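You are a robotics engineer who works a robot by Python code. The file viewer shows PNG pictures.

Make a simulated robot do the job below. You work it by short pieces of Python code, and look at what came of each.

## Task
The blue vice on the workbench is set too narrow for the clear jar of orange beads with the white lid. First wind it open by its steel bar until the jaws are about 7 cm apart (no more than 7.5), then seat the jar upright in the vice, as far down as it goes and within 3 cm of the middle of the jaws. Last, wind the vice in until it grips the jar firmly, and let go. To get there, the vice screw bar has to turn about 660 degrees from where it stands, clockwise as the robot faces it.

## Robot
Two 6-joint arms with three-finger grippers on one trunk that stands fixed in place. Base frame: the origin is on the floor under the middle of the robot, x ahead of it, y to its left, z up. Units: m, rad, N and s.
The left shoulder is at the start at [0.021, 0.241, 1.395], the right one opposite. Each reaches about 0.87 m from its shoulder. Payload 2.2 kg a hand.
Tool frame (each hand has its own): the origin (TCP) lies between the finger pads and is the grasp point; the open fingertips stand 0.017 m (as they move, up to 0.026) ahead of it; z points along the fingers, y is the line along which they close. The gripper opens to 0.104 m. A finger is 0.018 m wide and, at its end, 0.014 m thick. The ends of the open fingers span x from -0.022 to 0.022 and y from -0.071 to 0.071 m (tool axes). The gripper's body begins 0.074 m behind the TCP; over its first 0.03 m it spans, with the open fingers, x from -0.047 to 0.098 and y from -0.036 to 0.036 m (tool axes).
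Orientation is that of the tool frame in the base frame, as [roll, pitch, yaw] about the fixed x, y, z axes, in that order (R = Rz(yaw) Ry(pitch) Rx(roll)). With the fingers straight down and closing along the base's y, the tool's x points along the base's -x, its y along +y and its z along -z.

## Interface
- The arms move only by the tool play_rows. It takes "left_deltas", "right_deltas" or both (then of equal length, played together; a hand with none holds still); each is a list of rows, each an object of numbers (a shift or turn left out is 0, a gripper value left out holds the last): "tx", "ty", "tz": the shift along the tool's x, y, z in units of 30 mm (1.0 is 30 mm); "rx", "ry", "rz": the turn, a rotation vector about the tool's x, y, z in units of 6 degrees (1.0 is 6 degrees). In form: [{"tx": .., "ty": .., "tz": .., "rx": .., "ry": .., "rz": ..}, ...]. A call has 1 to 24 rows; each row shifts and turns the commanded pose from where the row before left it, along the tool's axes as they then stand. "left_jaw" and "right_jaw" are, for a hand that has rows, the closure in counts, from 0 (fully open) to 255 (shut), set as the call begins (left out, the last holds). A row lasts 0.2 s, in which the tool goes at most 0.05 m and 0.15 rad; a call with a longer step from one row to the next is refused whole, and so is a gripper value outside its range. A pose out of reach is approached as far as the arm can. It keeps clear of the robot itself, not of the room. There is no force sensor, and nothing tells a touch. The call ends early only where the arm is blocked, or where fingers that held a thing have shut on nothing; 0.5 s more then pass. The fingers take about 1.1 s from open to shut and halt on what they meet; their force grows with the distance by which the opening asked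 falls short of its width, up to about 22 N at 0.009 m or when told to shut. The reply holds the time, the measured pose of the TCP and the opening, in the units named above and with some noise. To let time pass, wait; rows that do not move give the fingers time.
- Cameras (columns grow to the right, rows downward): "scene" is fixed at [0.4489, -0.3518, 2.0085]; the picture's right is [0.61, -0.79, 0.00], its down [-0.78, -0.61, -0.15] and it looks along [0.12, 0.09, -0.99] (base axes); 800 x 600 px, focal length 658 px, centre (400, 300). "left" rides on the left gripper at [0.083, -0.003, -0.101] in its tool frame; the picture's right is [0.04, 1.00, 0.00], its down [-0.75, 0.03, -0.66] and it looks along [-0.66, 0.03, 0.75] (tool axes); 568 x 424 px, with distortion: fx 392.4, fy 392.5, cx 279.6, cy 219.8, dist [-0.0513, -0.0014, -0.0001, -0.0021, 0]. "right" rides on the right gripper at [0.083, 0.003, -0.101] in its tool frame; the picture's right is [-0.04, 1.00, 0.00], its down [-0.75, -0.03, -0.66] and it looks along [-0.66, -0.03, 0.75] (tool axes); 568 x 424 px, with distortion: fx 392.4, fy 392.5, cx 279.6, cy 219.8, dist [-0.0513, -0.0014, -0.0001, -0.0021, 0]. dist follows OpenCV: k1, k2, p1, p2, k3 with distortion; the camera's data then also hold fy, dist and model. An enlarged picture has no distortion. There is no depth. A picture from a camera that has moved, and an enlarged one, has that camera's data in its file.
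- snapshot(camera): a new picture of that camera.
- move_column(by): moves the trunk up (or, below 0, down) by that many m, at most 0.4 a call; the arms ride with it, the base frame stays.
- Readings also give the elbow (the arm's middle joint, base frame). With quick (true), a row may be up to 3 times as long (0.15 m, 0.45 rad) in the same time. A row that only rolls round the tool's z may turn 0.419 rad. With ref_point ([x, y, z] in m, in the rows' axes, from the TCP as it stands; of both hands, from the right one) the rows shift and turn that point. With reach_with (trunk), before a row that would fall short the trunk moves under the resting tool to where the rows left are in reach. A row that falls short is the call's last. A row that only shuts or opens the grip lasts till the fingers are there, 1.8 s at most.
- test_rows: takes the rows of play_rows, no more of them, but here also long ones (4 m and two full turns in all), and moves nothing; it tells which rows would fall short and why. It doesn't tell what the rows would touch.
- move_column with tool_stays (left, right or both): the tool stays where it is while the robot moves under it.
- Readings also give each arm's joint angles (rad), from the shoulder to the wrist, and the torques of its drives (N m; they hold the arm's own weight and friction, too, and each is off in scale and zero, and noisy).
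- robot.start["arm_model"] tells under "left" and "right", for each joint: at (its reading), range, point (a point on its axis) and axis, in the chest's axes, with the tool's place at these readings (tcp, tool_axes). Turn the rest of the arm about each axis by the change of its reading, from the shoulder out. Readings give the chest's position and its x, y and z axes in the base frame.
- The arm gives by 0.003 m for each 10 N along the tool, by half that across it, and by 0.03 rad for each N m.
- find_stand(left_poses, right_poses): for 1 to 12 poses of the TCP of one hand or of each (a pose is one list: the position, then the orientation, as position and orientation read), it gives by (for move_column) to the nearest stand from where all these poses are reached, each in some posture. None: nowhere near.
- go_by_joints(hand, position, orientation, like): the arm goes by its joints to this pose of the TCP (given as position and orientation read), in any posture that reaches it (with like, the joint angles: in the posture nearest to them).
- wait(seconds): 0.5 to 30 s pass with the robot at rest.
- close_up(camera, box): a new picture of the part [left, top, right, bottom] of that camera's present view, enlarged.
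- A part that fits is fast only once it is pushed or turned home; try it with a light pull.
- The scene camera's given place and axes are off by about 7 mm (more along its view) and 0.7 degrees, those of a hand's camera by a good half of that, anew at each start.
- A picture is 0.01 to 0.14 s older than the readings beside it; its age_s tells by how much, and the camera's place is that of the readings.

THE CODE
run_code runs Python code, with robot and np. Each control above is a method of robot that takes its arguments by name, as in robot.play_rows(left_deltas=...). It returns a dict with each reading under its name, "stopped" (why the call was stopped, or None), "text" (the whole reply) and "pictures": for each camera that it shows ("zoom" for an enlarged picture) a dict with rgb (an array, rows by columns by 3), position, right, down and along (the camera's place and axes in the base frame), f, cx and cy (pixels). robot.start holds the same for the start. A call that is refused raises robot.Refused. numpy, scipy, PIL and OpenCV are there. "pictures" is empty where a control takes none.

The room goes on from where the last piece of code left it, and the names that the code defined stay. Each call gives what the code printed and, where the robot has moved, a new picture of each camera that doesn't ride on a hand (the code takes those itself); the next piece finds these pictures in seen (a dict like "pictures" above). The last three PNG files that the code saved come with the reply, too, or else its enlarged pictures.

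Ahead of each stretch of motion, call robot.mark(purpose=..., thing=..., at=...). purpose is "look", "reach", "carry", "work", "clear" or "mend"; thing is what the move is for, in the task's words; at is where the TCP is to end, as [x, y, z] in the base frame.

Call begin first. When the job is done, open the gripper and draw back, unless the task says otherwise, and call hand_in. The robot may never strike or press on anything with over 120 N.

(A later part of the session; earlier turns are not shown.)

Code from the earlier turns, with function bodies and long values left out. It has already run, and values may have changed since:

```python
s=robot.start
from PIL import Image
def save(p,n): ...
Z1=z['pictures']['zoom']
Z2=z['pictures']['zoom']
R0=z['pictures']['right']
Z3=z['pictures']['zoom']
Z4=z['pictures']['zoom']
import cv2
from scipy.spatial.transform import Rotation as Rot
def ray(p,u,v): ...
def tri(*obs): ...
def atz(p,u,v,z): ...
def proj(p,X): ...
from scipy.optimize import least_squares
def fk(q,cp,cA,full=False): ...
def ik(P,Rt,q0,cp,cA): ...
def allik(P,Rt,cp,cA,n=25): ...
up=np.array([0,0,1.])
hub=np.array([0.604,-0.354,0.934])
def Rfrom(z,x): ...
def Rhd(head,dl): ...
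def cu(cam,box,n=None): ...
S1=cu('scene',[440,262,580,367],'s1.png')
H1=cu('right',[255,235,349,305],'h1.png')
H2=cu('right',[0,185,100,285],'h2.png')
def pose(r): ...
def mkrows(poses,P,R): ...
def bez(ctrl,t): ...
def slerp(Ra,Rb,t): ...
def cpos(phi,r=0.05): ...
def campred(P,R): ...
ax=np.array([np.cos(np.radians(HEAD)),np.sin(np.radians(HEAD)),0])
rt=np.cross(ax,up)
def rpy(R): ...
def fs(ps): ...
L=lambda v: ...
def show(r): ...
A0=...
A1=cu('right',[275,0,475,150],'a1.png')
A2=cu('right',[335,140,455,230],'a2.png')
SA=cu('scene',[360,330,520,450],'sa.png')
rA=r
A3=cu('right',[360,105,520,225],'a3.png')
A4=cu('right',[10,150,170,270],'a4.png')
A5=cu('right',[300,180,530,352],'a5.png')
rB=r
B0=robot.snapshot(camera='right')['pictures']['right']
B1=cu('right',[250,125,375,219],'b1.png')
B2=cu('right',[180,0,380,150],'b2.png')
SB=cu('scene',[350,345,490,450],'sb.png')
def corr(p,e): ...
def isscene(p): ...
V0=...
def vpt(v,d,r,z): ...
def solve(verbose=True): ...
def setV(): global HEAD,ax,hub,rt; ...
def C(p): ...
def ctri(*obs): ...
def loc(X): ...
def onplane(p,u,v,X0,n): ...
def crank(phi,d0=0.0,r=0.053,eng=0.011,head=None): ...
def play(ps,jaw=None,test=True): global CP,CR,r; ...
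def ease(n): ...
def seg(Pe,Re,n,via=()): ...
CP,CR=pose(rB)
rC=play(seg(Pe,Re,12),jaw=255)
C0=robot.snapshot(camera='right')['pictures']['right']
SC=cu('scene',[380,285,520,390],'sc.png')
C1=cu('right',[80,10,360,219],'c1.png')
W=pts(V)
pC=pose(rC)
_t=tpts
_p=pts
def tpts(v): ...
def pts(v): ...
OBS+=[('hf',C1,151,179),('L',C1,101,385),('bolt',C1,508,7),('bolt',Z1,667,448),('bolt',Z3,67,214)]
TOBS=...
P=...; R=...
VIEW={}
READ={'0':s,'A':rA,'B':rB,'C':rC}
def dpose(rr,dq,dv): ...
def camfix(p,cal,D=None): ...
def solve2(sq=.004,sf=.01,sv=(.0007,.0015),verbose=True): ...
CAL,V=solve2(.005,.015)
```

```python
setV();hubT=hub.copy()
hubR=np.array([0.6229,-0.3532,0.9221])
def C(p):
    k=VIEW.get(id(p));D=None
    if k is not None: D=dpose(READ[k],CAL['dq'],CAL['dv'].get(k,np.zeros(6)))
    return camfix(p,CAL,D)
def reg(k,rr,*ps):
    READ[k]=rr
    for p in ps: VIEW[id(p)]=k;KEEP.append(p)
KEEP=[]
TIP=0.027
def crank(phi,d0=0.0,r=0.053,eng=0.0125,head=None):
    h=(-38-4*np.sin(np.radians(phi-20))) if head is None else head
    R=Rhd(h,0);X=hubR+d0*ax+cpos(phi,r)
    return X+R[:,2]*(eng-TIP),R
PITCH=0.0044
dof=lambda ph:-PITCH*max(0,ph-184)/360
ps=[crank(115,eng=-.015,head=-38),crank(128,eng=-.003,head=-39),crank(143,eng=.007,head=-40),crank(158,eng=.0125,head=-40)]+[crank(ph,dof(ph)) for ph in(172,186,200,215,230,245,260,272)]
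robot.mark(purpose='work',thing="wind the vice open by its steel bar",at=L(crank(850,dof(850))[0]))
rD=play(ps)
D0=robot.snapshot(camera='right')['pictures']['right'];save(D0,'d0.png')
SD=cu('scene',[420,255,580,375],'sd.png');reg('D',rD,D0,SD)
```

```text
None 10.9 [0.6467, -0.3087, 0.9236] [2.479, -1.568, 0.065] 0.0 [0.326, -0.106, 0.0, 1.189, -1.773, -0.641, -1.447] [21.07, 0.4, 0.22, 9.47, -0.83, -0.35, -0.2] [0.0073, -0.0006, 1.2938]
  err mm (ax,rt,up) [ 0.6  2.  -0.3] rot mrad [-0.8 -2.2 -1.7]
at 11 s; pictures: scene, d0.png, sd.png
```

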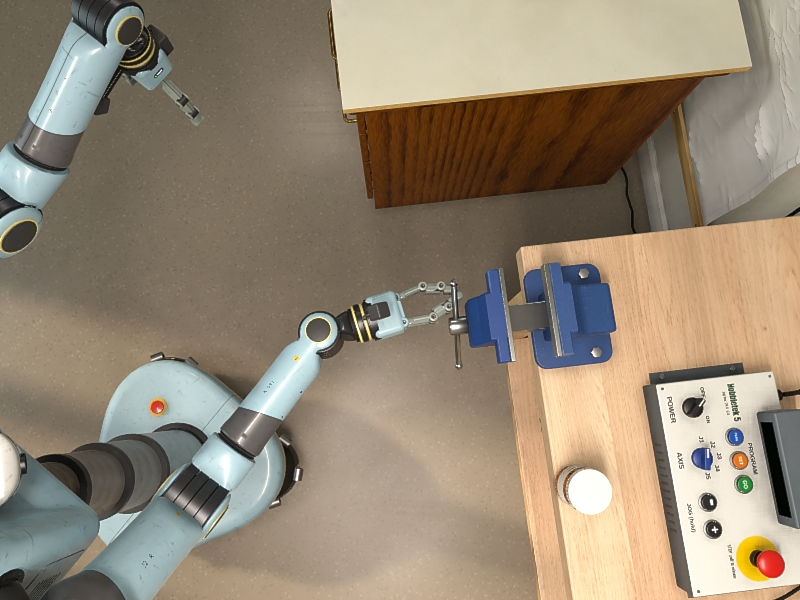

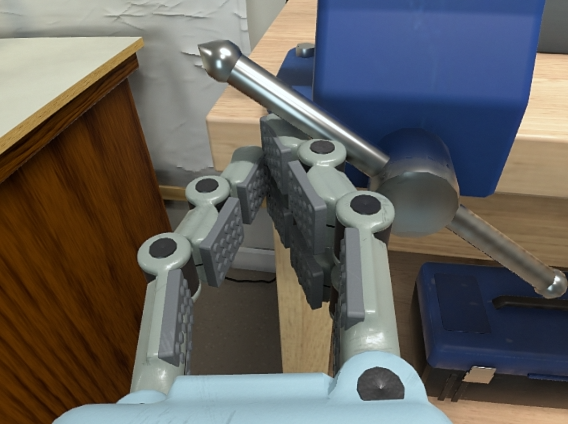

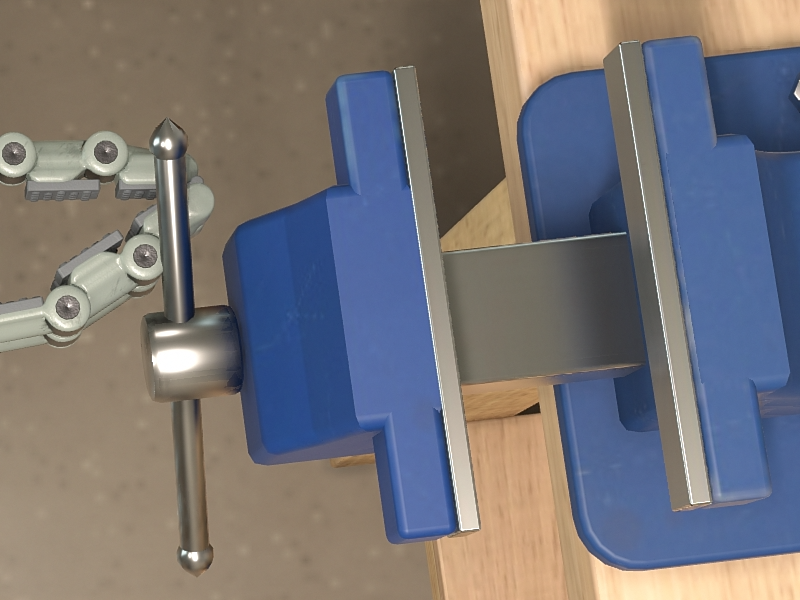

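```python
from scipy.ndimage import map_coordinates,gaussian_filter1d
def profile(p,z,d0,d1,r0,r1,n=None):
    c=C(p);ds=np.arange(d0,d1,.0001);rs=np.linspace(r0,r1,40)
    X=hubT+ds[:,None,None]*ax+rs[None,:,None]*rt+z*up;d=X-c['position']
    u=c['cx']+c['f']*(d@c['right'])/(d@c['along']);v=c['cy']+c['f']*(d@c['down'])/(d@c['along'])
    g=np.asarray(p['rgb']).astype(float)
    return ds,np.stack([map_coordinates(g[...,k],[v-.5,u-.5],order=1).mean(1) for k in range(3)],1)
def edges(p,r0=.045,r1=.065):
    ds,g=profile(p,V['zt'],.05,.15,r0,r1);gr=gaussian_filter1d(g[:,0],2,order=1)
    from scipy.signal import find_peaks
    pk,_=find_peaks(np.abs(gr),height=3)
    return [(round(ds[i]*1000,1),round(gr[i])) for i in pk]
for p in(S1,Z1,SD): print([(float(a),b) for a,b in edges(p)])
def barang(p,uv,d):
    l=loc(onplane(p,*uv,hubT+d*ax,ax));return np.degrees(np.arctan2(l[1],l[2]))%360,np.hypot(l[1],l[2]),l
print(barang(D0,(223,60),-.001),barang(D0,(549,282),-.001),loc(onplane(D0,418,203,hubT-.0118*ax,ax)))
print('tip',loc(onplane(SD,214,200,hubT+.02*up,up)))
```

```text
[(50.6, 4), (51.5, -4), (63.9, -4), (66.7, 26), (67.7, -5), (72.5, -15), (73.3, 11), (99.1, -22), (102.7, 4), (103.6, -4), (128.7, 7), (134.4, 16), (135.4, -10), (140.6, -11), (141.1, -13), (143.0, 4), (144.1, -5)]
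[(50.6, 4), (51.5, -3), (64.0, -4), (66.7, 21), (67.7, -5), (72.5, -13), (73.3, 10), (99.1, -18), (102.7, 3), (103.6, -4), (128.7, 5), (134.4, 15), (135.4, -10), (140.7, -12), (143.0, 3), (144.1, -4)]
[(62.4, -4), (65.1, 25), (66.1, -5), (71.0, -14), (71.7, 12), (94.2, -5), (99.1, -19), (102.7, 4), (103.6, -4), (128.7, 6), (134.4, 16), (135.4, -10), (140.6, -11), (141.0, -11), (143.0, 4), (144.1, -4)]
(np.float64(304.0484887512369), np.float64(0.0754893301683451), array([-0.001 , -0.0625,  0.0423])) (np.float64(122.50919081715772), np.float64(0.07315611186477686), array([-0.001 ,  0.0617, -0.0393])) [-0.0118  0.0012  0.0026]
tip [ 0.0129 -0.046   0.02  ]
at 11 s; pictures: none, as the robot has not moved
```

```python
PITCH=0.006
w=np.ones(24);w[0]=.6;w[-2]=.8;w[-1]=.45
phs=272+np.cumsum(w)/w.sum()*(840-272)
rE=play([crank(ph,dof(ph),r=.0535,eng=.012) for ph in phs])
E0=robot.snapshot(camera='right')['pictures']['right'];save(E0,'e0.png')
SE=cu('scene',[420,255,580,375],'se.png');reg('E',rE,E0,SE)
print([(float(a),b) for a,b in edges(SE)])
```

```text
None 16.2 [0.5699, -0.3703, 0.8929] [-3.03, -1.568, -0.845] 0.0 [0.15, -0.03, 0.0, 1.339, -1.714, -0.745, -1.417] [18.37, -0.31, 0.16, 8.62, -0.91, 0.31, -0.19] [0.0068, -0.0008, 1.2938]
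  err mm (ax,rt,up) [ 0.6  2.4 -2.4] rot mrad [-1.4 -2.8  0.3]
[(53.1, -4), (55.8, 24), (56.8, -5), (61.6, -15), (62.4, 13), (94.2, -5), (99.1, -20), (102.7, 4), (103.6, -3), (128.7, 6), (134.4, 15), (135.4, -10), (140.6, -11), (141.0, -11), (143.0, 4), (144.1, -4)]
at 16 s; pictures: scene, e0.png, se.png
```

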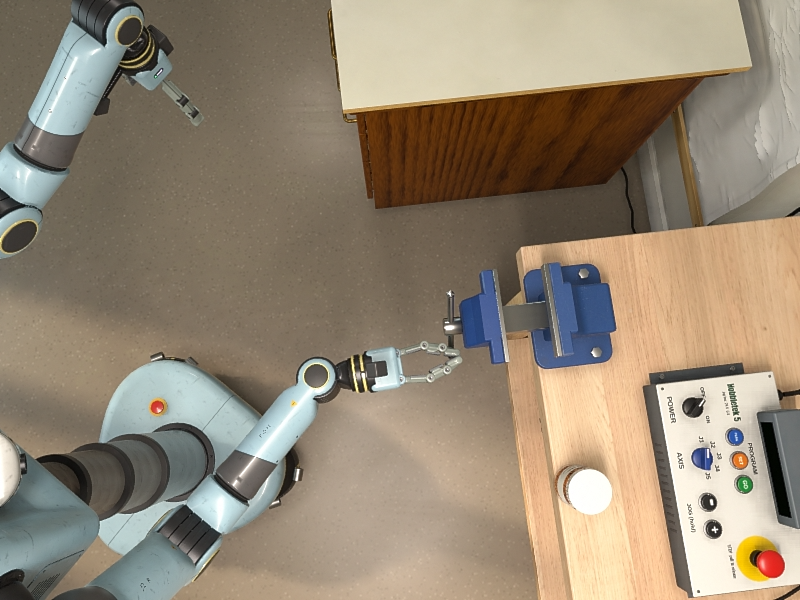

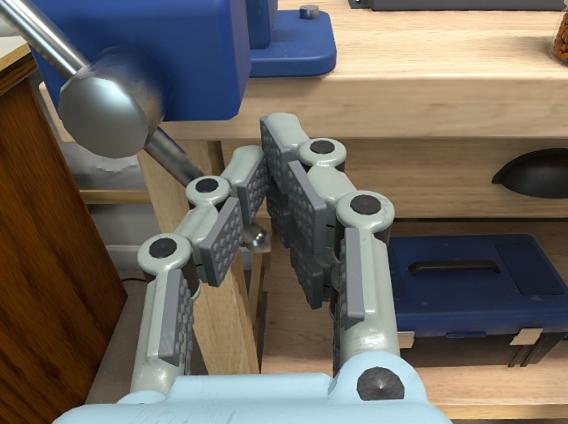

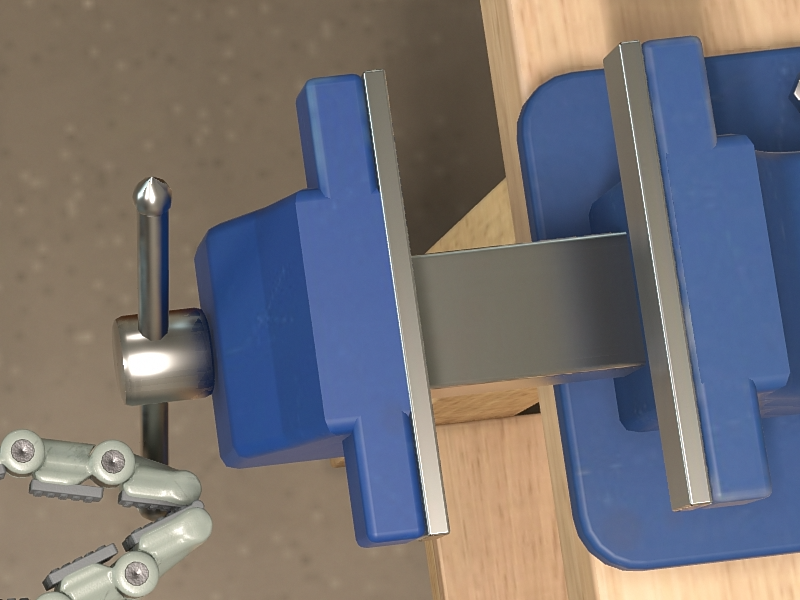

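```python
E1=cu('right',[468,0,568,75],'e1.png');reg('E',rE,E1)
print(barang(E0,(257,238),-.011),barang(E0,(8,0),-.011),loc(onplane(E0,97,115,hubT-.0218*ax,ax)))
# lid rim points
g=np.asarray(Z2['rgb']).astype(float)
rimZ=[]
for a in np.radians(np.arange(0,360,10)):
    rr=np.arange(115,150,.25);u=423+rr*np.cos(a);v=311+rr*np.sin(a);pr=map_coordinates(g[...,2],[v-.5,u-.5],order=1)
    i=np.argmax(pr<pr[:10].mean()-14);rimZ.append((u[i],v[i]))
rimH=[(91,288),(100,262),(125,247),(160,242),(200,246),(250,260),(295,281),(100,318),(125,349),(160,375),(200,393)]
def f(x):
    return [np.linalg.norm(onplane(p,*uv,x[:3],up)-x[:3])-x[3] for p,R_ in((Z2,rimZ),(H2,rimH)) for uv in R_]
o=least_squares(f,[.539,-.658,.975,.033]);print(o.x,np.abs(o.fun).max());LID=o.x
print('slide',*[(loc(X),e) for X,e in[ctri((A1,364,138),(S1,618,377))]])
for z in(.015,.02,.025):
    print(z,[loc(onplane(S1,*uv,hubT+z*up,up)) for uv in[(500,236),(520,388)]],[loc(onplane(A1,*uv,hubT+z*up,up)) for uv in[(364,138),(265,192)]])
# bench front edge height: scene line vs hand line
for z in(.87,.875,.88,.885):
    print(z,loc(onplane(SE,552,470,z*up,up)),loc(onplane(Z2,250,500,z*up,up)),loc(onplane(E0,400,92,z*up,up)))
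```

```text
(np.float64(145.52073827662824), np.float64(0.07406481544613348), array([-0.011 ,  0.0419, -0.0611])) (np.float64(325.5354355181852), np.float64(0.040299340648138705), array([-0.011 , -0.0228,  0.0332])) [-0.0218 -0.0018  0.0018]
[ 0.5403 -0.6533  0.9775  0.032 ] 0.0009418796950785152
slide (array([0.1417, 0.0226, 0.0179]), [0.0008, 0.0008])
0.015 [array([ 0.1149, -0.0214,  0.015 ]), array([0.1142, 0.0217, 0.015 ])] [array([0.1448, 0.0209, 0.015 ]), array([ 0.1454, -0.0226,  0.015 ])]
0.02 [array([ 0.1138, -0.0207,  0.02  ]), array([0.1131, 0.0221, 0.02  ])] [array([0.1405, 0.0246, 0.02  ]), array([ 0.1411, -0.018 ,  0.02  ])]
0.025 [array([ 0.1127, -0.0201,  0.025 ]), array([0.112 , 0.0226, 0.025 ])] [array([0.1362, 0.0283, 0.025 ]), array([ 0.1368, -0.0135,  0.025 ])]
0.87 [ 0.1229  0.0476 -0.0514] [ 0.1314  0.3331 -0.0514] [ 0.1127  0.1228 -0.0514]
0.875 [ 0.1218  0.0479 -0.0464] [ 0.1303  0.3321 -0.0464] [ 0.1013  0.1199 -0.0464]
0.88 [ 0.1207  0.0482 -0.0414] [ 0.1292  0.3311 -0.0414] [ 0.0898  0.1171 -0.0414]
0.885 [ 0.1197  0.0485 -0.0364] [ 0.1281  0.3302 -0.0364] [ 0.0784  0.1142 -0.0364]
at 16 s; pictures: e1.png
```

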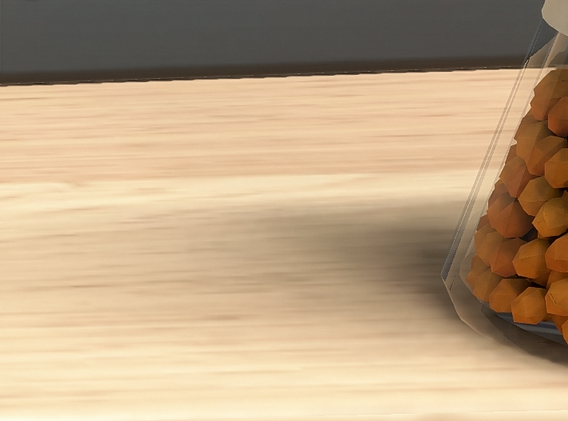

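```python
def Lc(d,r_,z): return hubR*[1,1,0]+d*ax+r_*rt+z*up
Pb=CP-0.032*ax+0.02*rt+0.012*up
robot.mark(purpose='clear',thing="the vice's steel bar",at=L(Pb))
play(seg(Pb,CR,3))
Rg=Rhd(-42,35);G=np.array([LID[0],LID[1]-.002,.942])
robot.mark(purpose='reach',thing="the clear jar of orange beads with the white lid",at=L(G))
rF=play(seg(G-0.085*Rg[:,2],Rg,12,via=[Lc(-.06,.24,.98)]),jaw=0)
F0=robot.snapshot(camera='right')['pictures']['right'];save(F0,'f0.png')
SF=cu('scene',[470,430,630,550],'sf.png');reg('F',rF,F0,SF)
```

```text
None 17.9 [0.5348, -0.3616, 0.9073] [3.094, -1.567, -0.685] 0.0 [0.038, -0.056, 0.0, 1.513, -1.67, -0.737, -1.508] [14.52, 0.23, 0.18, 8.66, -0.86, -0.04, -0.26] [0.007, -0.0008, 1.2938]
  err mm (ax,rt,up) [ 1.7  1.2 -0. ] rot mrad [-0.6 -3.8 -0.2]
None 20.8 [0.4884, -0.6087, 0.9929] [3.14, -0.957, -0.727] 0.1036 [-0.056, 1.026, 0.0, 1.82, 0.188, -1.103, -2.011] [12.48, 21.36, 0.19, 4.89, -0.94, 0.85, -0.3] [0.0068, -0.0009, 1.2938]
  err mm (ax,rt,up) [-0.1  0.1  2.1] rot mrad [ 3.3 -2.9 -3.5]
at 21 s; pictures: scene, f0.png, sf.png
```

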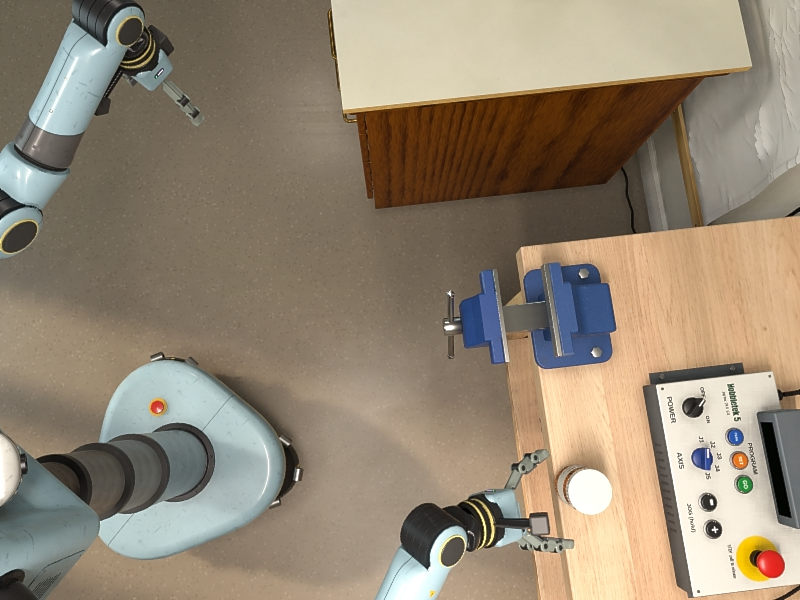

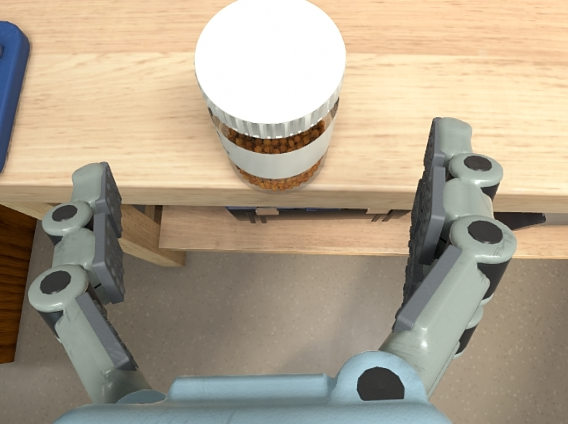

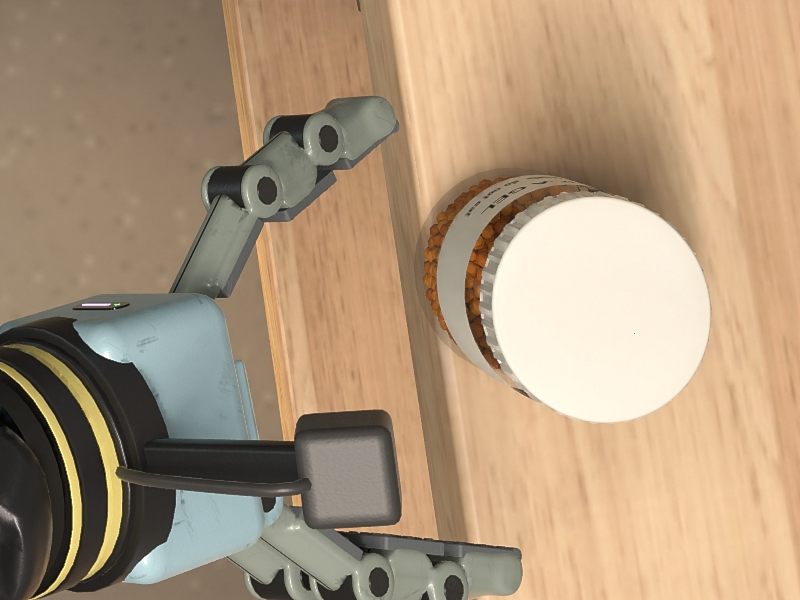

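```python
F1=cu('right',[135,0,405,202],'f1.png');reg('F',rF,F1)
pF=pose(rF)
TOBS+=[('td',SF,328,138,pF),('tm',SF,266,191,pF),('fd',SF,453,588,pF),('fm',SF,378,582,pF)]
TOBS+=[('k1',SD,106,152,pose(rD)),('k2',SD,144,256,pose(rD)),('k3',SD,14,153,pose(rD)),('k4',SD,68,307,pose(rD)),('k1',SE,113,461,pose(rE)),('k2',SE,137,574,pose(rE)),('k3',SE,22,450,pose(rE))]
CAL,V=solve2(.005,.015);setV();hubT=hub.copy()
```

```text
cost 35.2 {'eh': array([ 0.0039,  0.0034, -0.003 , -0.0031,  0.0021,  0.0013]), 'es': array([ 0.0024, -0.0065,  0.0148,  0.0052,  0.0076, -0.0063]), 'dq': array([-0.0016, -0.0088, -0.    ,  0.0018, -0.0048, -0.004 , -0.0022]), 'fs': array([ 0.0161, -0.0044])}
[('bolt', 'H', '0', [-0.2, 0.8])]
{'0': array([-0.0004,  0.0007, -0.0004,  0.    ,  0.0005,  0.0003]), 'A': array([-0.0006, -0.0003, -0.0004,  0.0008,  0.0011, -0.0001]), 'B': array([-0.0001, -0.0014,  0.0007, -0.0019, -0.0011, -0.0004]), 'C': array([ 0.0009,  0.0007,  0.0001,  0.0012,  0.0003, -0.0001]), 'D': array([-0.0004, -0.0001, -0.0001, -0.    , -0.    , -0.0001]), 'E': array([-0.0005,  0.0004, -0.    ,  0.    , -0.    ,  0.    ]), 'F': array([ 0.0011,  0.    ,  0.0001,  0.    , -0.    , -0.0004])}
{'hx': (0.6213, 0.0018), 'hy': (-0.3491, 0.0014), 'hz': (0.9222, 0.0021), 'head': (-0.7888, 0.003), 'phi': (0.5208, 0.0034), 'hl': (0.0754, 0.0006), 'hf': (0.0108, 0.0004), 'dm': (0.073, 0.0004), 'gap': (0.0619, 0.0003), 'w': (0.0706, 0.0003), 'zt': (0.0792, 0.0006), 'zb': (0.0564, 0.0007), 'pa': (0.0631, 0.0003), 'pz': (-0.0115, 0.0013), 'pb': (0.0537, 0.0003), 'pzb': (-0.04, 0.0013), 'px': (0.0052, 0.0004), 'k1y': (-0.02, 0.0004), 'k1z': (0.0, 0.0014), 'k2y': (0.0179, 0.0004), 'k2z': (-0.0001, 0.0014), 'k3y': (-0.0284, 0.0004), 'k3z': (-0.0286, 0.0014), 'k4y': (0.0262, 0.0004), 'k4z': (-0.0288, 0.0014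), 'bx': (0.7319, 0.0019), 'by': (-0.5558, 0.0017), 'bz': (0.8986, 0.0027), 'tipz': (0.0156, 0.0013)}
  hub in reported frame of last view [ 0.6212 -0.3511  0.9252] t [-0.      0.002  -0.0031] gap 0.0619
at 21 s; pictures: f1.png
```

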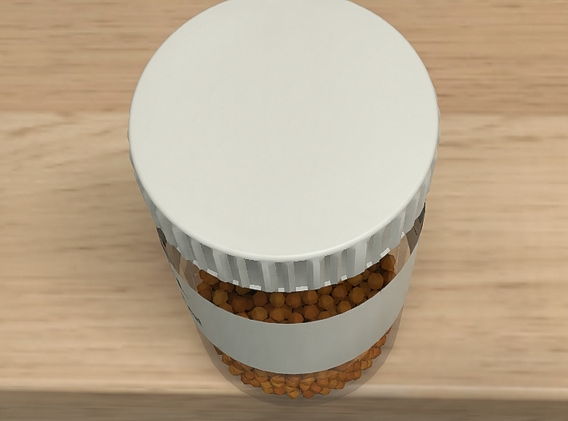

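```python
rimF=[(128,125),(135,85),(160,45),(200,14),(355,2),(400,35),(428,75),(439,118),(432,165),(405,208),(350,247),(285,260),(215,249),(165,214),(137,170)]
def f(x):
    return [np.linalg.norm(onplane(p,*uv,x[:3],up)-x[:3])-x[3] for p,R_ in((Z2,rimZ[::2]),(H2,rimH),(F1,rimF)) for uv in R_]
o=least_squares(f,[.539,-.658,.975,.033]);print(o.x,(o.fun*1000).round(1));LID=o.x
def cylhit(p,uv,c,rad):
    o,d=ray(C(p),*uv);a=d[:2]@d[:2];b=(o[:2]-c[:2])@d[:2];cc=(o[:2]-c[:2])@(o[:2]-c[:2])-rad*rad
    return (o+d*(-b-np.sqrt(b*b-a*cc))/a)
def sil(p,uv,c):
    o,d=ray(C(p),*uv);t=-(o[:2]-c[:2])@d[:2]/(d[:2]@d[:2]);X=o+t*d;return round(float(np.linalg.norm(X[:2]-c[:2])),4),round(float(X[2]),3)
print('sil',[sil(F1,uv,LID) for uv in[(172,272),(197,325),(414,262),(403,305),(156,228),(425,208)]],sil(E1,(441,278),LID),sil(E1,(520,75),LID))
for rad in(.0325,.0335):
    print(rad,[round(float(cylhit(F1,uv,LID,rad)[2]),4) for uv in[(290,291),(293,323),(298,374),(300,406)]])
P,t,M=dpose(rF,CAL['dq'],CAL['dv']['F']);LIDR=P+M.T@(LID[:3]-P-t);print(LIDR)
def overlay(p,curves,name,sc=2):
    im=cv2.resize(np.asarray(p['rgb']).astype('uint8'),None,fx=sc,fy=sc,interpolation=cv2.INTER_CUBIC);c=C(p)
    for cur in curves:
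        for X in cur:
            u=proj(c,X)*sc
            if np.abs(u).max()<5000: cv2.circle(im,(int(u[0]),int(u[1])),1,(255,0,0),-1)
    Image.fromarray(im).save(name)
circ=lambda c,z,rad:[np.array([c[0]+rad*np.cos(a),c[1]+rad*np.sin(a),z]) for a in np.linspace(0,6.283,60)]
overlay(F1,[circ(LID,LID[2],LID[3]),circ(LID,.872,.0333)],'o.png')
```

```text
[ 0.5371 -0.6525  0.9788  0.0317] [ 1.2  1.   0.8  0.5  0.2 -0.  -0.3 -0.3 -0.4 -0.3 -0.2 -0.2 -0.   0.4  0.7  0.9  1.   1.1  0.5  0.8  0.5 -0.3 -1.2 -1.7 -1.   0.2  0.4  1.2  1.6
 -0.4 -1.  -1.9 -3.  -2.8 -2.7 -1.8 -0.7  0.4  1.   1.6  1.6  1.7  0.8  0.1]
sil [(0.033, 0.934), (0.0321, 0.898), (0.0322, 0.927), (0.0318, 0.9), (0.0325, 0.955), (0.0319, 0.953)] (0.0342, 0.877) (0.0347, 0.903)
0.0325 [0.9638, 0.9469, 0.912, 0.8825]
0.0335 [0.9659, 0.9493, 0.9148, 0.8858]
[ 0.5372 -0.6545  0.9822]
at 21 s; pictures: o.png
```

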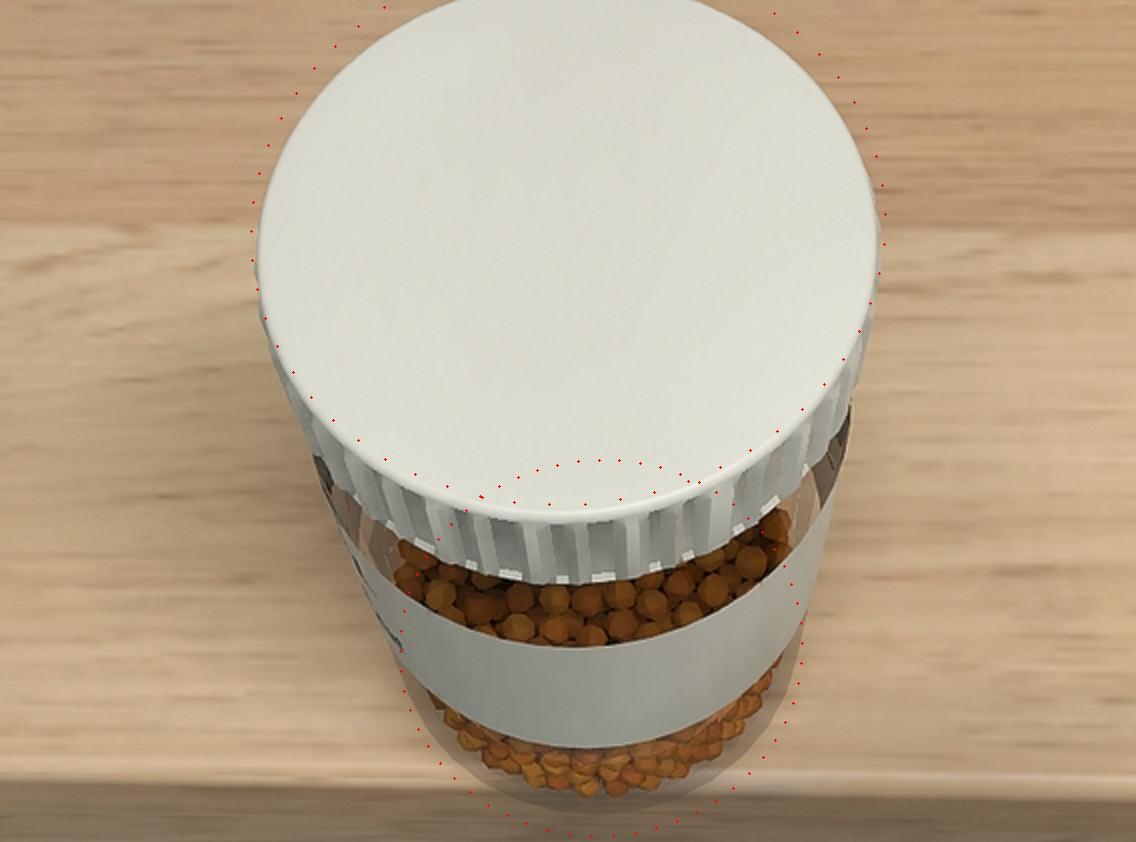

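```python
V0.update(jx=.537,jy=-.6525,jz=.978,jr=.0317,jb=.033)
EXTRA=[]
def rays(c,uvs):
    uv=np.array(uvs,float);d=c['along']+np.outer((uv[:,0]-c['cx'])/c['f'],c['right'])+np.outer((uv[:,1]-c['cy'])/c['f'],c['down']);return c['position'],d
def ex_lid(v,cam,D):
    out=[]
    for p,R_,w in((Z2,rimZ[::4],1),(H2,rimH,.7),(F1,rimF,1)):
        o,d=rays(cam(p),R_);X=o+d*((v['jz']-o[2])/d[:,2])[:,None];out+=list(w*(np.hypot(X[:,0]-v['jx'],X[:,1]-v['jy'])-v['jr'])/.0006)
    for p,R_,w in((F1,[(172,272),(197,325),(414,262),(403,305)],1),(E1,[(441,278),(520,75)],.5),(H2,[(148,200),(222,96)],.5),(Z2,[(360,149),(275,379)],.7)):
        o,d=rays(cam(p),R_);e=np.array([v['jx'],v['jy']])-o[:2];out+=list(w*(np.abs(e[0]*d[:,1]-e[1]*d[:,0])/np.hypot(d[:,0],d[:,1])-v['jb'])/.0006)
    return out
EXTRA.append(ex_lid)
def solve3(sq=.005,sf=.015,sv=(.0007,.0015)):
    keys=list(V0);rk=list(READ);n=21+6*len(rk)
    def unpack(x):
        return dict(eh=x[:6],es=x[6:12],dq=x[12:19],fs=x[19:21],dv={k:x[21+6*i:27+6*i] for i,k in enumerate(rk)}),dict(zip(keys,x[n:]))
    def res(x,ret=False):
        cal,v=unpack(x);W=pts(v);T=tpts(v);out=[];lab=[];D={k:dpose(READ[k],cal['dq'],cal['dv'][k]) for k in rk};cache={}
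        def cam(p):
            i=id(p)
            if i not in cache: cache[i]=camfix(p,cal,D.get(VIEW.get(i)))
            return cache[i]
        for o in OBS+TOBS:
            d_=D.get(VIEW.get(id(o[1])));p=cam(o[1])
            X=W[o[0]] if len(o)==4 else d_[0]+d_[1]+d_[2]@o[4][1]@np.array(T[o[0]])
            d=(proj(p,X)-o[2:4])/p['f']*((X-p['position'])@p['along'])
            out+=list(d/0.0005)
            if ret: lab.append((o[0],'S' if isscene(o[1]) else 'H',VIEW.get(id(o[1])),L((d*1000).round(1))))
        for e in EXTRA:
            ee=e(v,cam,D);out+=ee
            if ret: print(e.__name__,np.round(ee,1))
        if ret: return lab
        return np.r_[out,x[:3]/.004,x[3:6]/.007,x[6:9]/[.007,.007,.015],x[9:12]/.012,x[12:19]/sq,x[19:21]/sf,x[21:n]/np.tile(np.repeat(sv,3),len(rk))]
    x0=np.r_[CAL['eh'],CAL['es'],CAL['dq'],CAL['fs'],np.concatenate([CAL['dv'].get(k,np.zeros(6)) for k in rk]),[V.get(k,V0[k]) for k in keys]]
    r=least_squares(res,x0,x_scale=.001,max_nfev=8);sd=np.sqrt(np.diag(np.linalg.pinv(r.jac.T@r.jac)))
    cal,v=unpack(r.x)
    print('cost',round(r.cost,1),{k:cal[k] for k in('eh','es','dq','fs')})
    print([l for l in res(r.x,True) if np.abs(l[3]).max()>0.7]);print(cal['dv'])
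    print({k:(round(float(a),4),round(float(b),4)) for k,a,b in zip(keys,r.x[n:],sd[n:])})
    return cal,v
CAL,V=solve3();setV();hubT=hub.copy()
def torep(X,k):
    P,t,M=dpose(READ[k],CAL['dq'],CAL['dv'].get(k,np.zeros(6)));return P+M.T@(X-P-t)
LID=np.array([V['jx'],V['jy'],V['jz']]);LIDR=torep(LID,'F');print(LIDR)
print([round(float(cylhit(F1,uv,LID,V['jb'])[2]),4) for uv in[(290,291),(293,323),(298,374),(300,406)]],cylhit(E1,(520,352),LID,V['jb']-.002),cylhit(Z2,(203,265),LID,V['jb']))
print('slide',*[(X,loc(X),e) for X,e in[ctri((A1,364,138),(S1,618,377))]])
```

```text
cost 48.6 {'eh': array([ 0.0037,  0.0029, -0.0037, -0.0028,  0.0036,  0.0053]), 'es': array([ 0.0034, -0.0076,  0.0096,  0.0035,  0.0082, -0.0054]), 'dq': array([-0.0019, -0.0053, -0.    ,  0.0005, -0.005 , -0.0024,  0.0003]), 'fs': array([0.0224, 0.0004])}
ex_lid [ 0.6  0.6  0.5  0.3  0.2  0.1 -0.5 -0.2  0.1  0.   0.9  0.8  0.2 -0.8 -1.3 -0.5 -0.7 -0.7  0.1  0.6  0.2  0.4  0.  -0.8 -0.1 -1.  -0.8 -0.1  0.3
  0.3  0.5  0.   0.5 -0.1 -0.2  0.7 -0.9  0.2 -0.4  0.3  0.7 -0.3  0.2  0.5 -0.4]
[('bolt', 'H', '0', [-0.3, 1.1])]
{'0': array([-0.0007,  0.0009, -0.0008,  0.0004,  0.0008,  0.0003]), 'A': array([-0.0005, -0.0007, -0.0005,  0.0008,  0.0013, -0.0001]), 'B': array([-0.0001, -0.0018,  0.0005, -0.0017, -0.001 , -0.    ]), 'C': array([ 0.001 ,  0.0006, -0.0002,  0.0017,  0.0006,  0.0001]), 'D': array([-0.0004,  0.0001, -0.0001, -0.    , -0.    , -0.0001]), 'E': array([-0.0005,  0.0006,  0.    ,  0.    , -0.    , -0.0005]), 'F': array([ 0.0011,  0.0002,  0.0011, -0.0007, -0.0005, -0.0007])}
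{'hx': (0.6218, 0.0017), 'hy': (-0.3507, 0.0013), 'hz': (0.9218, 0.002), 'head': (-0.7898, 0.0029), 'phi': (0.5205, 0.0032), 'hl': (0.0752, 0.0005), 'hf': (0.0108, 0.0004), 'dm': (0.0732, 0.0004), 'gap': (0.0618, 0.0003), 'w': (0.0706, 0.0003), 'zt': (0.0787, 0.0005), 'zb': (0.0557, 0.0006), 'pa': (0.0631, 0.0003), 'pz': (-0.0112, 0.0013), 'pb': (0.0537, 0.0003), 'pzb': (-0.0397, 0.0013), 'px': (0.0053, 0.0003), 'k1y': (-0.0199, 0.0004), 'k1z': (0.0007, 0.0014), 'k2y': (0.018, 0.0004), 'k2z': (0.0005, 0.0014), 'k3y': (-0.0285, 0.0004), 'k3z': (-0.028, 0.0014), 'k4y': (0.0263, 0.0004), 'k4z': (-0.0282, 0.0013), 'bx': (0.732, 0.0018), 'by': (-0.5575, 0.0016), 'bz': (0.8978, 0.0025), 'tipz': (0.0159, 0.0013), 'jx': (0.5382, 0.0015), 'jy': (-0.6548, 0.0015), 'jz': (0.9767, 0.0022), 'jr': (0.0319, 0.0002), 'jb': (0.0326, 0.0003)}
[ 0.5382 -0.6556  0.9779]
[0.9641, 0.9472, 0.9121, 0.8828] [ 0.5529 -0.628   0.8752] [ 0.5187 -0.6287  0.8853]
slide (array([ 0.7056, -0.4674,  0.9391]), array([0.1418, 0.0226, 0.0173]), [0.0008, 0.0008])
at 21 s; pictures: none, as the robot has not moved
```

```python
Rg=Rhd(-43,40);hv=np.array([np.cos(np.radians(-43)),np.sin(np.radians(-43)),0])
G=np.array([LIDR[0],LIDR[1],.9455])-.002*hv
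JV=Lc(.0985,0,1.009)
print(robot.test_rows(right_deltas=mkrows([(G,Rg),(G+.15*up,Rg),(JV+.09*up,Rhd(-44,40)),(JV,Rhd(-44,40))],CP,CR))['text'])
rG0=play(seg(G,Rg,6))
G0=robot.snapshot(camera='right')['pictures']['right'];save(G0,'g0.png')
SG0=cu('scene',[500,430,660,550],'sg0.png');reg('G0',rG0,G0,SG0)
```

```text
every row is in reach
None 22.4 [0.5365, -0.6552, 0.9462] [-3.141, -0.872, -0.747] 0.1036 [0.227, 0.815, 0.0, 1.435, 0.218, -1.004, -2.349] [16.25, 22.3, 0.2, 6.82, -0.71, 1.17, -0.21] [0.0071, -0.0011, 1.2938]
  err mm (ax,rt,up) [0.5 0.9 0.7] rot mrad [ 3.3 -0.7 -2.2]
at 22 s; pictures: scene, g0.png, sg0.png
```

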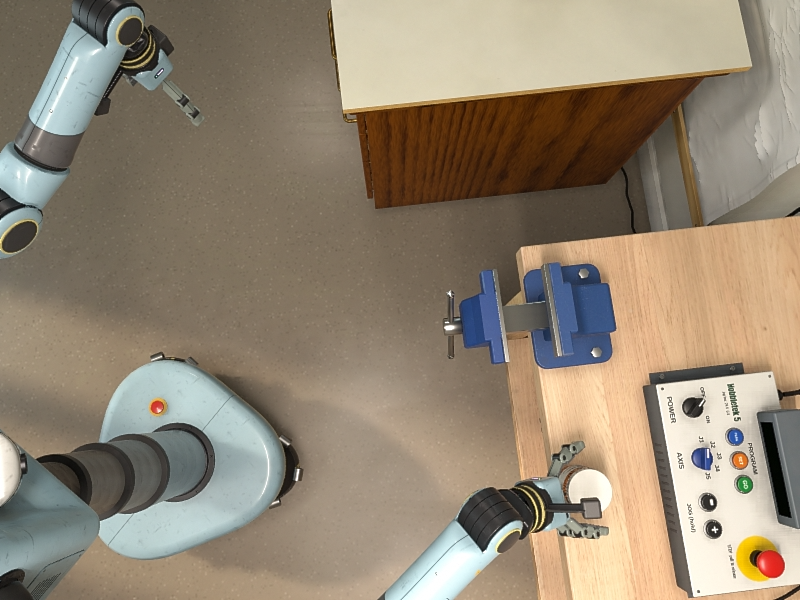

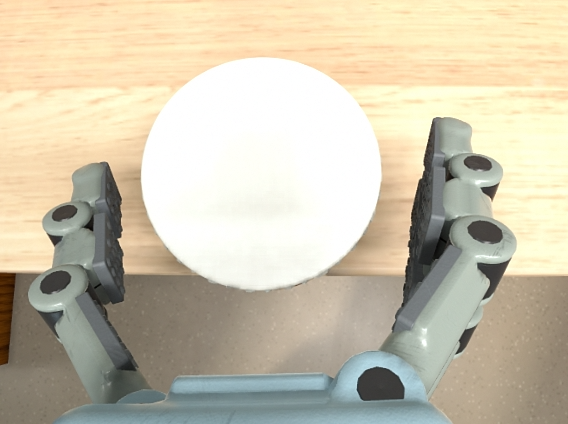

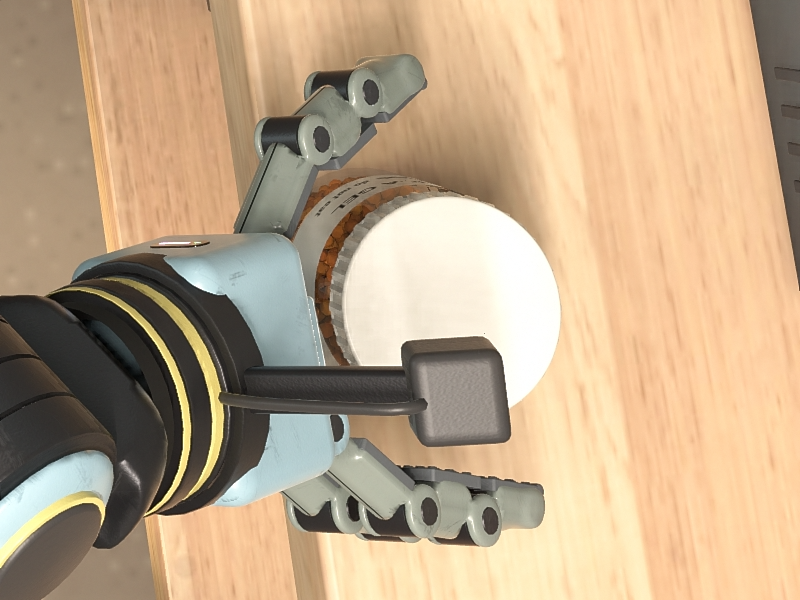

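```python
def lidrim(p,c=(261,174),r0=100,r1=140,angs=np.arange(150,391,10)):
    g=np.asarray(p['rgb']).astype(float);w=g[...,2]-np.abs(g[...,0]-g[...,2]);out=[]
    for a in np.radians(angs):
        rr=np.arange(r0,r1,.25);u=c[0]+rr*np.cos(a);v=c[1]+rr*np.sin(a);pr=gaussian_filter1d(map_coordinates(w,[v-.5,u-.5],order=1),3,order=1)
        i=np.argmin(pr);out.append((u[i],v[i]))
    return out
def lidfit(p,rim,n=up,rad=None):
    rad=V['jr'] if rad is None else rad;c=C(p);rs=[ray(c,*uv) for uv in rim]
    def f(x): return [np.linalg.norm(o+d*((x-o)@n)/(d@n)-x)-rad for o,d in rs]
    o=least_squares(f,c['position']+c['along']*.1,loss='soft_l1',f_scale=.0002);return o.x,np.abs(o.fun).round(4).max(),np.median(np.abs(o.fun))
X,*e=lidfit(G0,lidrim(G0));P,R=pose(rG0);d=torep(X,'G0')-P;print(X,e,'rel TCP',d@hv,d@np.cross(hv,up),d[2])
assert abs(d@np.cross(hv,up))<.003
rG=play([(CP,CR)],jaw=255)
G1=robot.snapshot(camera='right')['pictures']['right'];save(G1,'g1.png')
SG=cu('scene',[500,430,660,550],'sg.png');reg('G',rG,G1,SG)
X,*e=lidfit(G1,lidrim(G1));P,R=pose(rG);d=torep(X,'G')-P;print(X,e,'rel TCP',d@hv,d@np.cross(hv,up),d[2])
```

```text
[ 0.5362 -0.6549  0.974 ] [np.float64(0.0001), np.float64(2.609080554774601e-05)] rel TCP 0.0010208274506338692 0.0007976509347805065 0.030535377882744297
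None 23.9 [0.5357, -0.6543, 0.9468] [3.133, -0.875, -0.743] 0.0666 [0.227, 0.813, 0.0, 1.436, 0.215, -1.007, -2.351] [14.57, 21.17, 0.2, 6.05, -0.44, 0.89, -0.26] [0.0068, -0.0008, 1.2938]
  err mm (ax,rt,up) [-0.7  0.8  1.3] rot mrad [-2.8  2.4 -4.8]
[ 0.5365 -0.6526  0.974 ] [np.float64(0.0004), np.float64(5.451262087346337e-05)] rel TCP 0.0009180819688515705 -0.0010062823581723388 0.02989043707700534
at 24 s; pictures: scene, g1.png, sg.png
```

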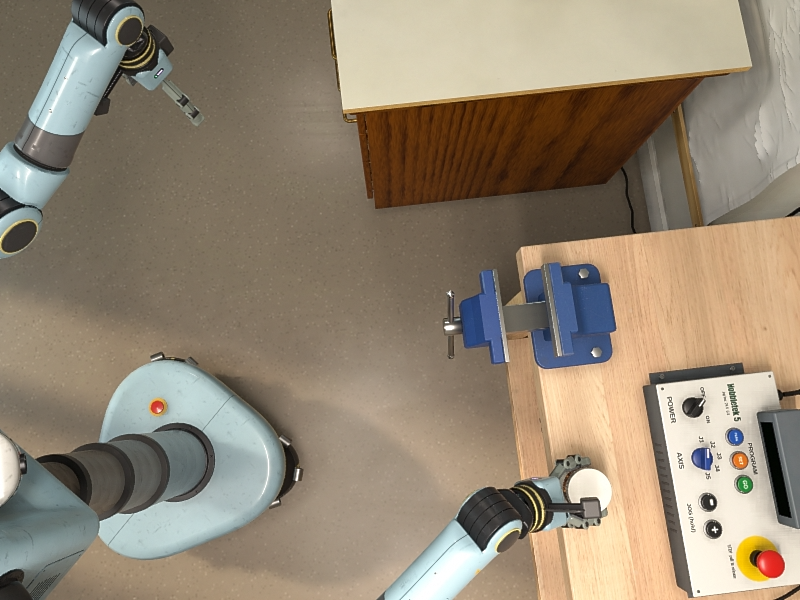

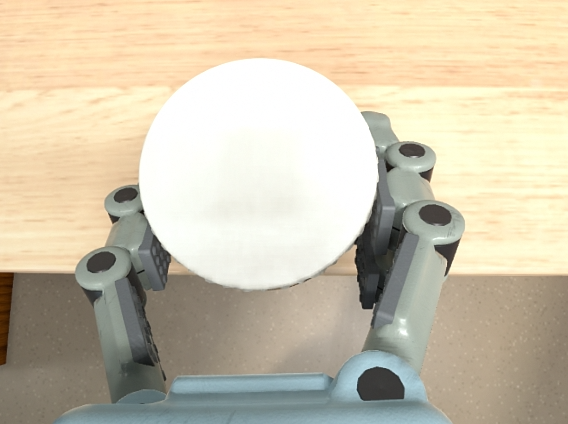

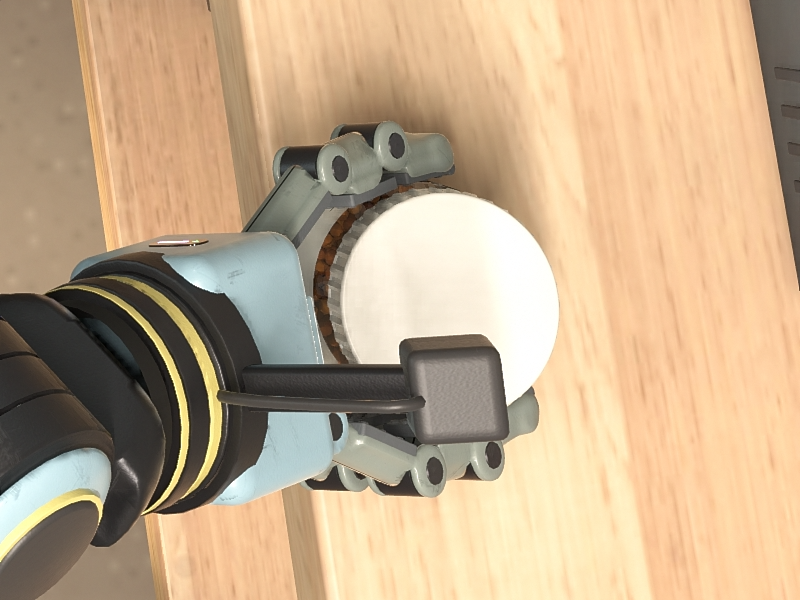

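```python
gapc=V['dm']+V['gap']-0.0727/2
Rv=Rhd(-44,40)
JV=hubT*[1,1,0]+(gapc-.001)*ax+[0,-.002,0];Pe=JV+1.087*up
ps=seg(Pe,Rv,16,via=[CP+.16*up,Pe+.06*up+.03*rt])
print([(round(float(loc(p)[1]),3),round(float(p[2]-.073),3)) for p,_ in ps])
robot.mark(purpose='carry',thing="the clear jar of orange beads, into the vice",at=L(JV+1.009*up))
rH=play(ps)
H0=robot.snapshot(camera='right')['pictures']['right'];save(H0,'h0.png')
SH=cu('scene',[440,250,620,385],'sh.png');reg('H',rH,H0,SH)
X,*e=lidfit(H0,lidrim(H0));P,R=pose(rH);d=torep(X,'H')-P;print(X,loc(X),e,'rel TCP',d@hv,d@np.cross(hv,up),d[2])
```

```text
[(0.273, 0.89), (0.269, 0.91), (0.261, 0.933), (0.248, 0.955), (0.229, 0.977), (0.206, 0.997), (0.179, 1.013), (0.149, 1.026), (0.119, 1.034), (0.09, 1.039), (0.064, 1.04), (0.042, 1.038), (0.025, 1.033), (0.013, 1.027), (0.006, 1.02), (0.001, 1.014)]
None 27.5 [0.6899, -0.4229, 1.0842] [3.141, -0.871, -0.769] 0.0666 [0.815, 0.154, 0.0, 1.339, -0.412, -1.429, -2.538] [30.31, 3.97, 0.24, 8.17, -0.62, 1.47, -0.28] [0.0073, -0.0009, 1.2938]
  err mm (ax,rt,up) [ 0.2  1.1 -2.8] rot mrad [-1.4 -1.7  0.7]
[ 0.6904 -0.4208  1.1125] [0.0981 0.0006 0.1907] [np.float64(0.0002), np.float64(7.61145505982358e-05)] rel TCP 0.0008210183841440365 -0.00039895564648914964 0.029890995960492717
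at 28 s; pictures: scene, h0.png, sh.png
```

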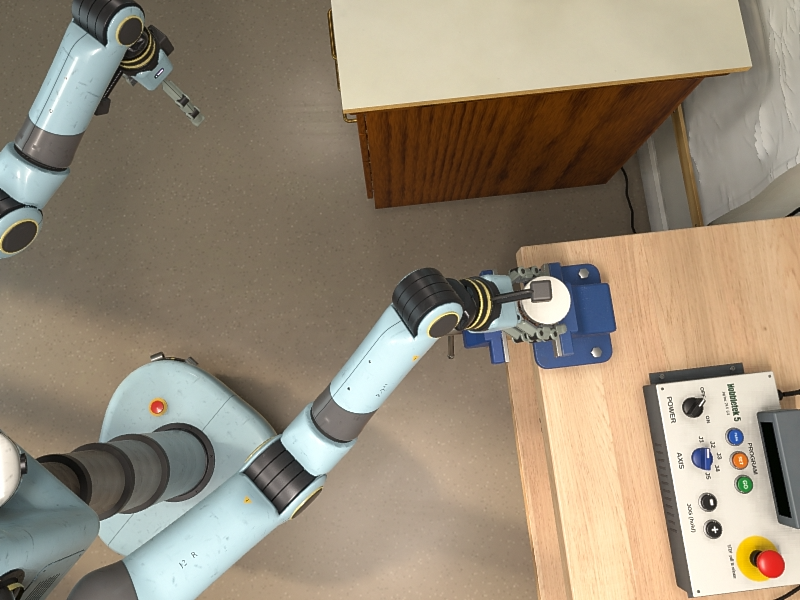

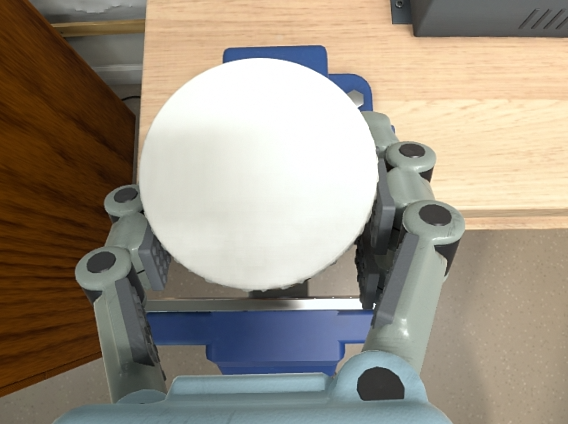

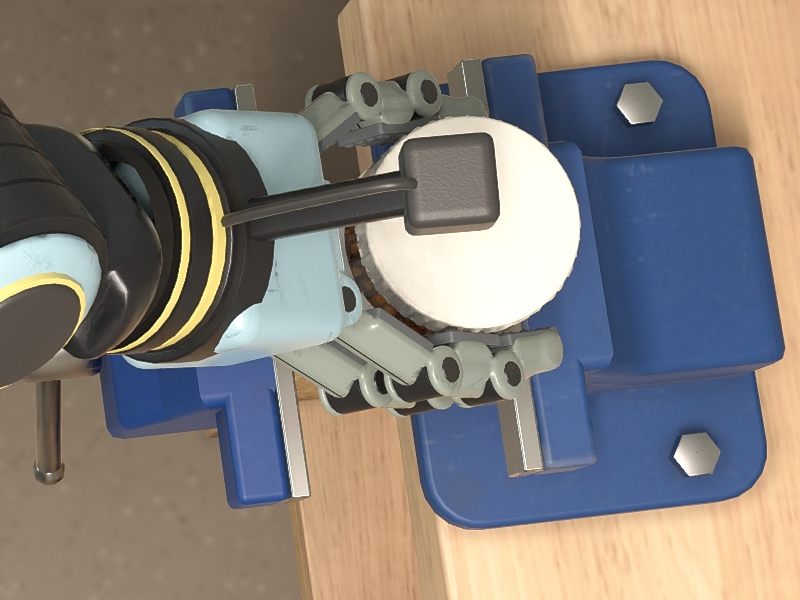

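```python
H3=cu('right',[130,230,400,400],'h3.png');reg('H',rH,H3)
ZT=hubT+V['zt']*up
print('jaw edge hand',[loc(onplane(H0,*uv,ZT,up)) for uv in[(160,299),(230,298),(350,296.5)]],'expected',V['dm']-.0109)
print('body sides',[loc(onplane(H0,*uv,ZT,up)) for uv in[(207,352),(345,350)]])
rimS=[(580,225),(566,272),(535,308),(480,327),(420,310),(380,270),(367,222),(552,152),(500,120)]
X2,*e=lidfit(SH,rimS);print(loc(X2),e)
o_,d_=C(SH)['position'],X2-C(SH)['position'];print('lid by scene at hand-camera height',loc(o_+d_*(X[2]-o_[2])/d_[2]))
print('lid by hand cam',loc(X),'gap centre',gapc,'cam',loc(C(H0)['position']))
```

```text
jaw edge hand [array([ 0.0589, -0.0611,  0.0787]), array([ 0.0593, -0.0232,  0.0787]), array([0.0595, 0.0408, 0.0787])] expected 0.06225047601864244
body sides [array([ 0.0313, -0.0351,  0.0787]), array([0.0319, 0.0374, 0.0787])]
[-0.1326  0.0875  1.0783] [np.float64(0.0), np.float64(4.1147640850169864e-15)]
lid by scene at hand-camera height [2.0059e+12 3.4485e+12 1.9065e-01]
lid by hand cam [0.0981 0.0006 0.1907] gap centre 0.09859779236394087 cam [0.069  0.0086 0.2913]
at 28 s; pictures: h3.png
```

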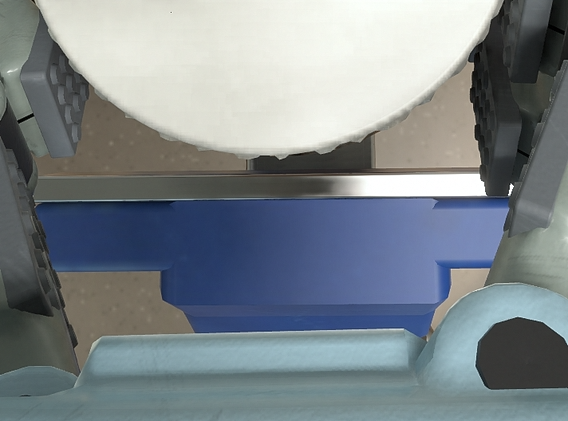

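```python
def circfit(p,rim,z):
    Q=np.array([loc(onplane(p,*uv,z*up,up))[:2] for uv in rim])
    o=least_squares(lambda x:np.hypot(*(Q-x[:2]).T)-x[2],np.r_[Q.mean(0),.03]);return o.x,np.abs(o.fun).max()
for z in(X[2],X[2]+.003): print(circfit(SH,rimS,z))
print([loc(onplane(H3,*uv,ZT,up)) for uv in[(100,177),(300,174),(450,174),(300,171),(300,198)]])
P,R=pose(rH);T=tpts(V)
print([loc(onplane(H3,*uv,hubT+.0175*up,up)) for uv in[(249,165),(374,160)]])
```

```text
(array([ 0.1026, -0.0009,  0.0322]), np.float64(0.0004280047704813897))
(array([ 0.1018, -0.0005,  0.032 ]), np.float64(0.00042655818378991434))
[array([ 0.0584, -0.0521,  0.0787]), array([ 0.0587, -0.0003,  0.0787]), array([0.0585, 0.0382, 0.0787]), array([ 0.0595, -0.0003,  0.0787]), array([ 0.0527, -0.0003,  0.0787])]
[array([ 0.0589, -0.0198,  0.0175]), array([0.0602, 0.0217, 0.0175])]
at 28 s; pictures: none, as the robot has not moved
```

```python
for z in(.872,.875,.878,.881): print(z,loc(onplane(SE,521,190,z*up,up))[0],loc(onplane(E0,290,77,z*up,up))[0],loc(onplane(C1,450,140,z*up,up))[0])
Pq=CP-.0032*ax
ps=[(np.r_[Pq[:2],z],CR) for z in(1.084,1.079,1.072,1.063,1.053,1.043,1.034,1.027,1.022,1.019)]
rI=play(ps)
def chk(k,rr):
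    p=robot.snapshot(camera='right')['pictures']['right'];reg(k,rr,p)
    X,*e=lidfit(p,lidrim(p));P,R=pose(rr);d=torep(X,k)-P;print(' lid',loc(X),X[2],'rel TCP',np.array([d@hv,d@np.cross(hv,up),d[2]]));return p
I0=chk('I',rI);save(I0,'i0.png');SI=cu('scene',[440,250,620,385],'si.png')
```

```text
0.872 0.1259981677893783 0.1368031525125705 0.13907605976021656
0.875 0.1253532597345143 0.12910163276763606 0.13139699949040756
0.878 0.12470835167965016 0.12140011302270164 0.12371793922059855
0.881 0.12406344362478622 0.11369859327776723 0.11603887895078943
None 29.9 [0.6871, -0.4191, 1.0177] [3.14, -0.871, -0.767] 0.0666 [0.724, 0.141, 0.0, 1.283, -0.436, -1.302, -2.463] [28.46, 4.38, 0.24, 8.67, -0.74, 1.48, -0.2] [0.0073, -0.0009, 1.2938]
  err mm (ax,rt,up) [-1.3  0.4 -1.3] rot mrad [-0.9 -1.7 -0.6]
 lid [ 0.0937 -0.0006  0.1248] 1.046625481365362 rel TCP [ 0.0013 -0.0009  0.0305]
at 30 s; pictures: scene, i0.png, si.png
```

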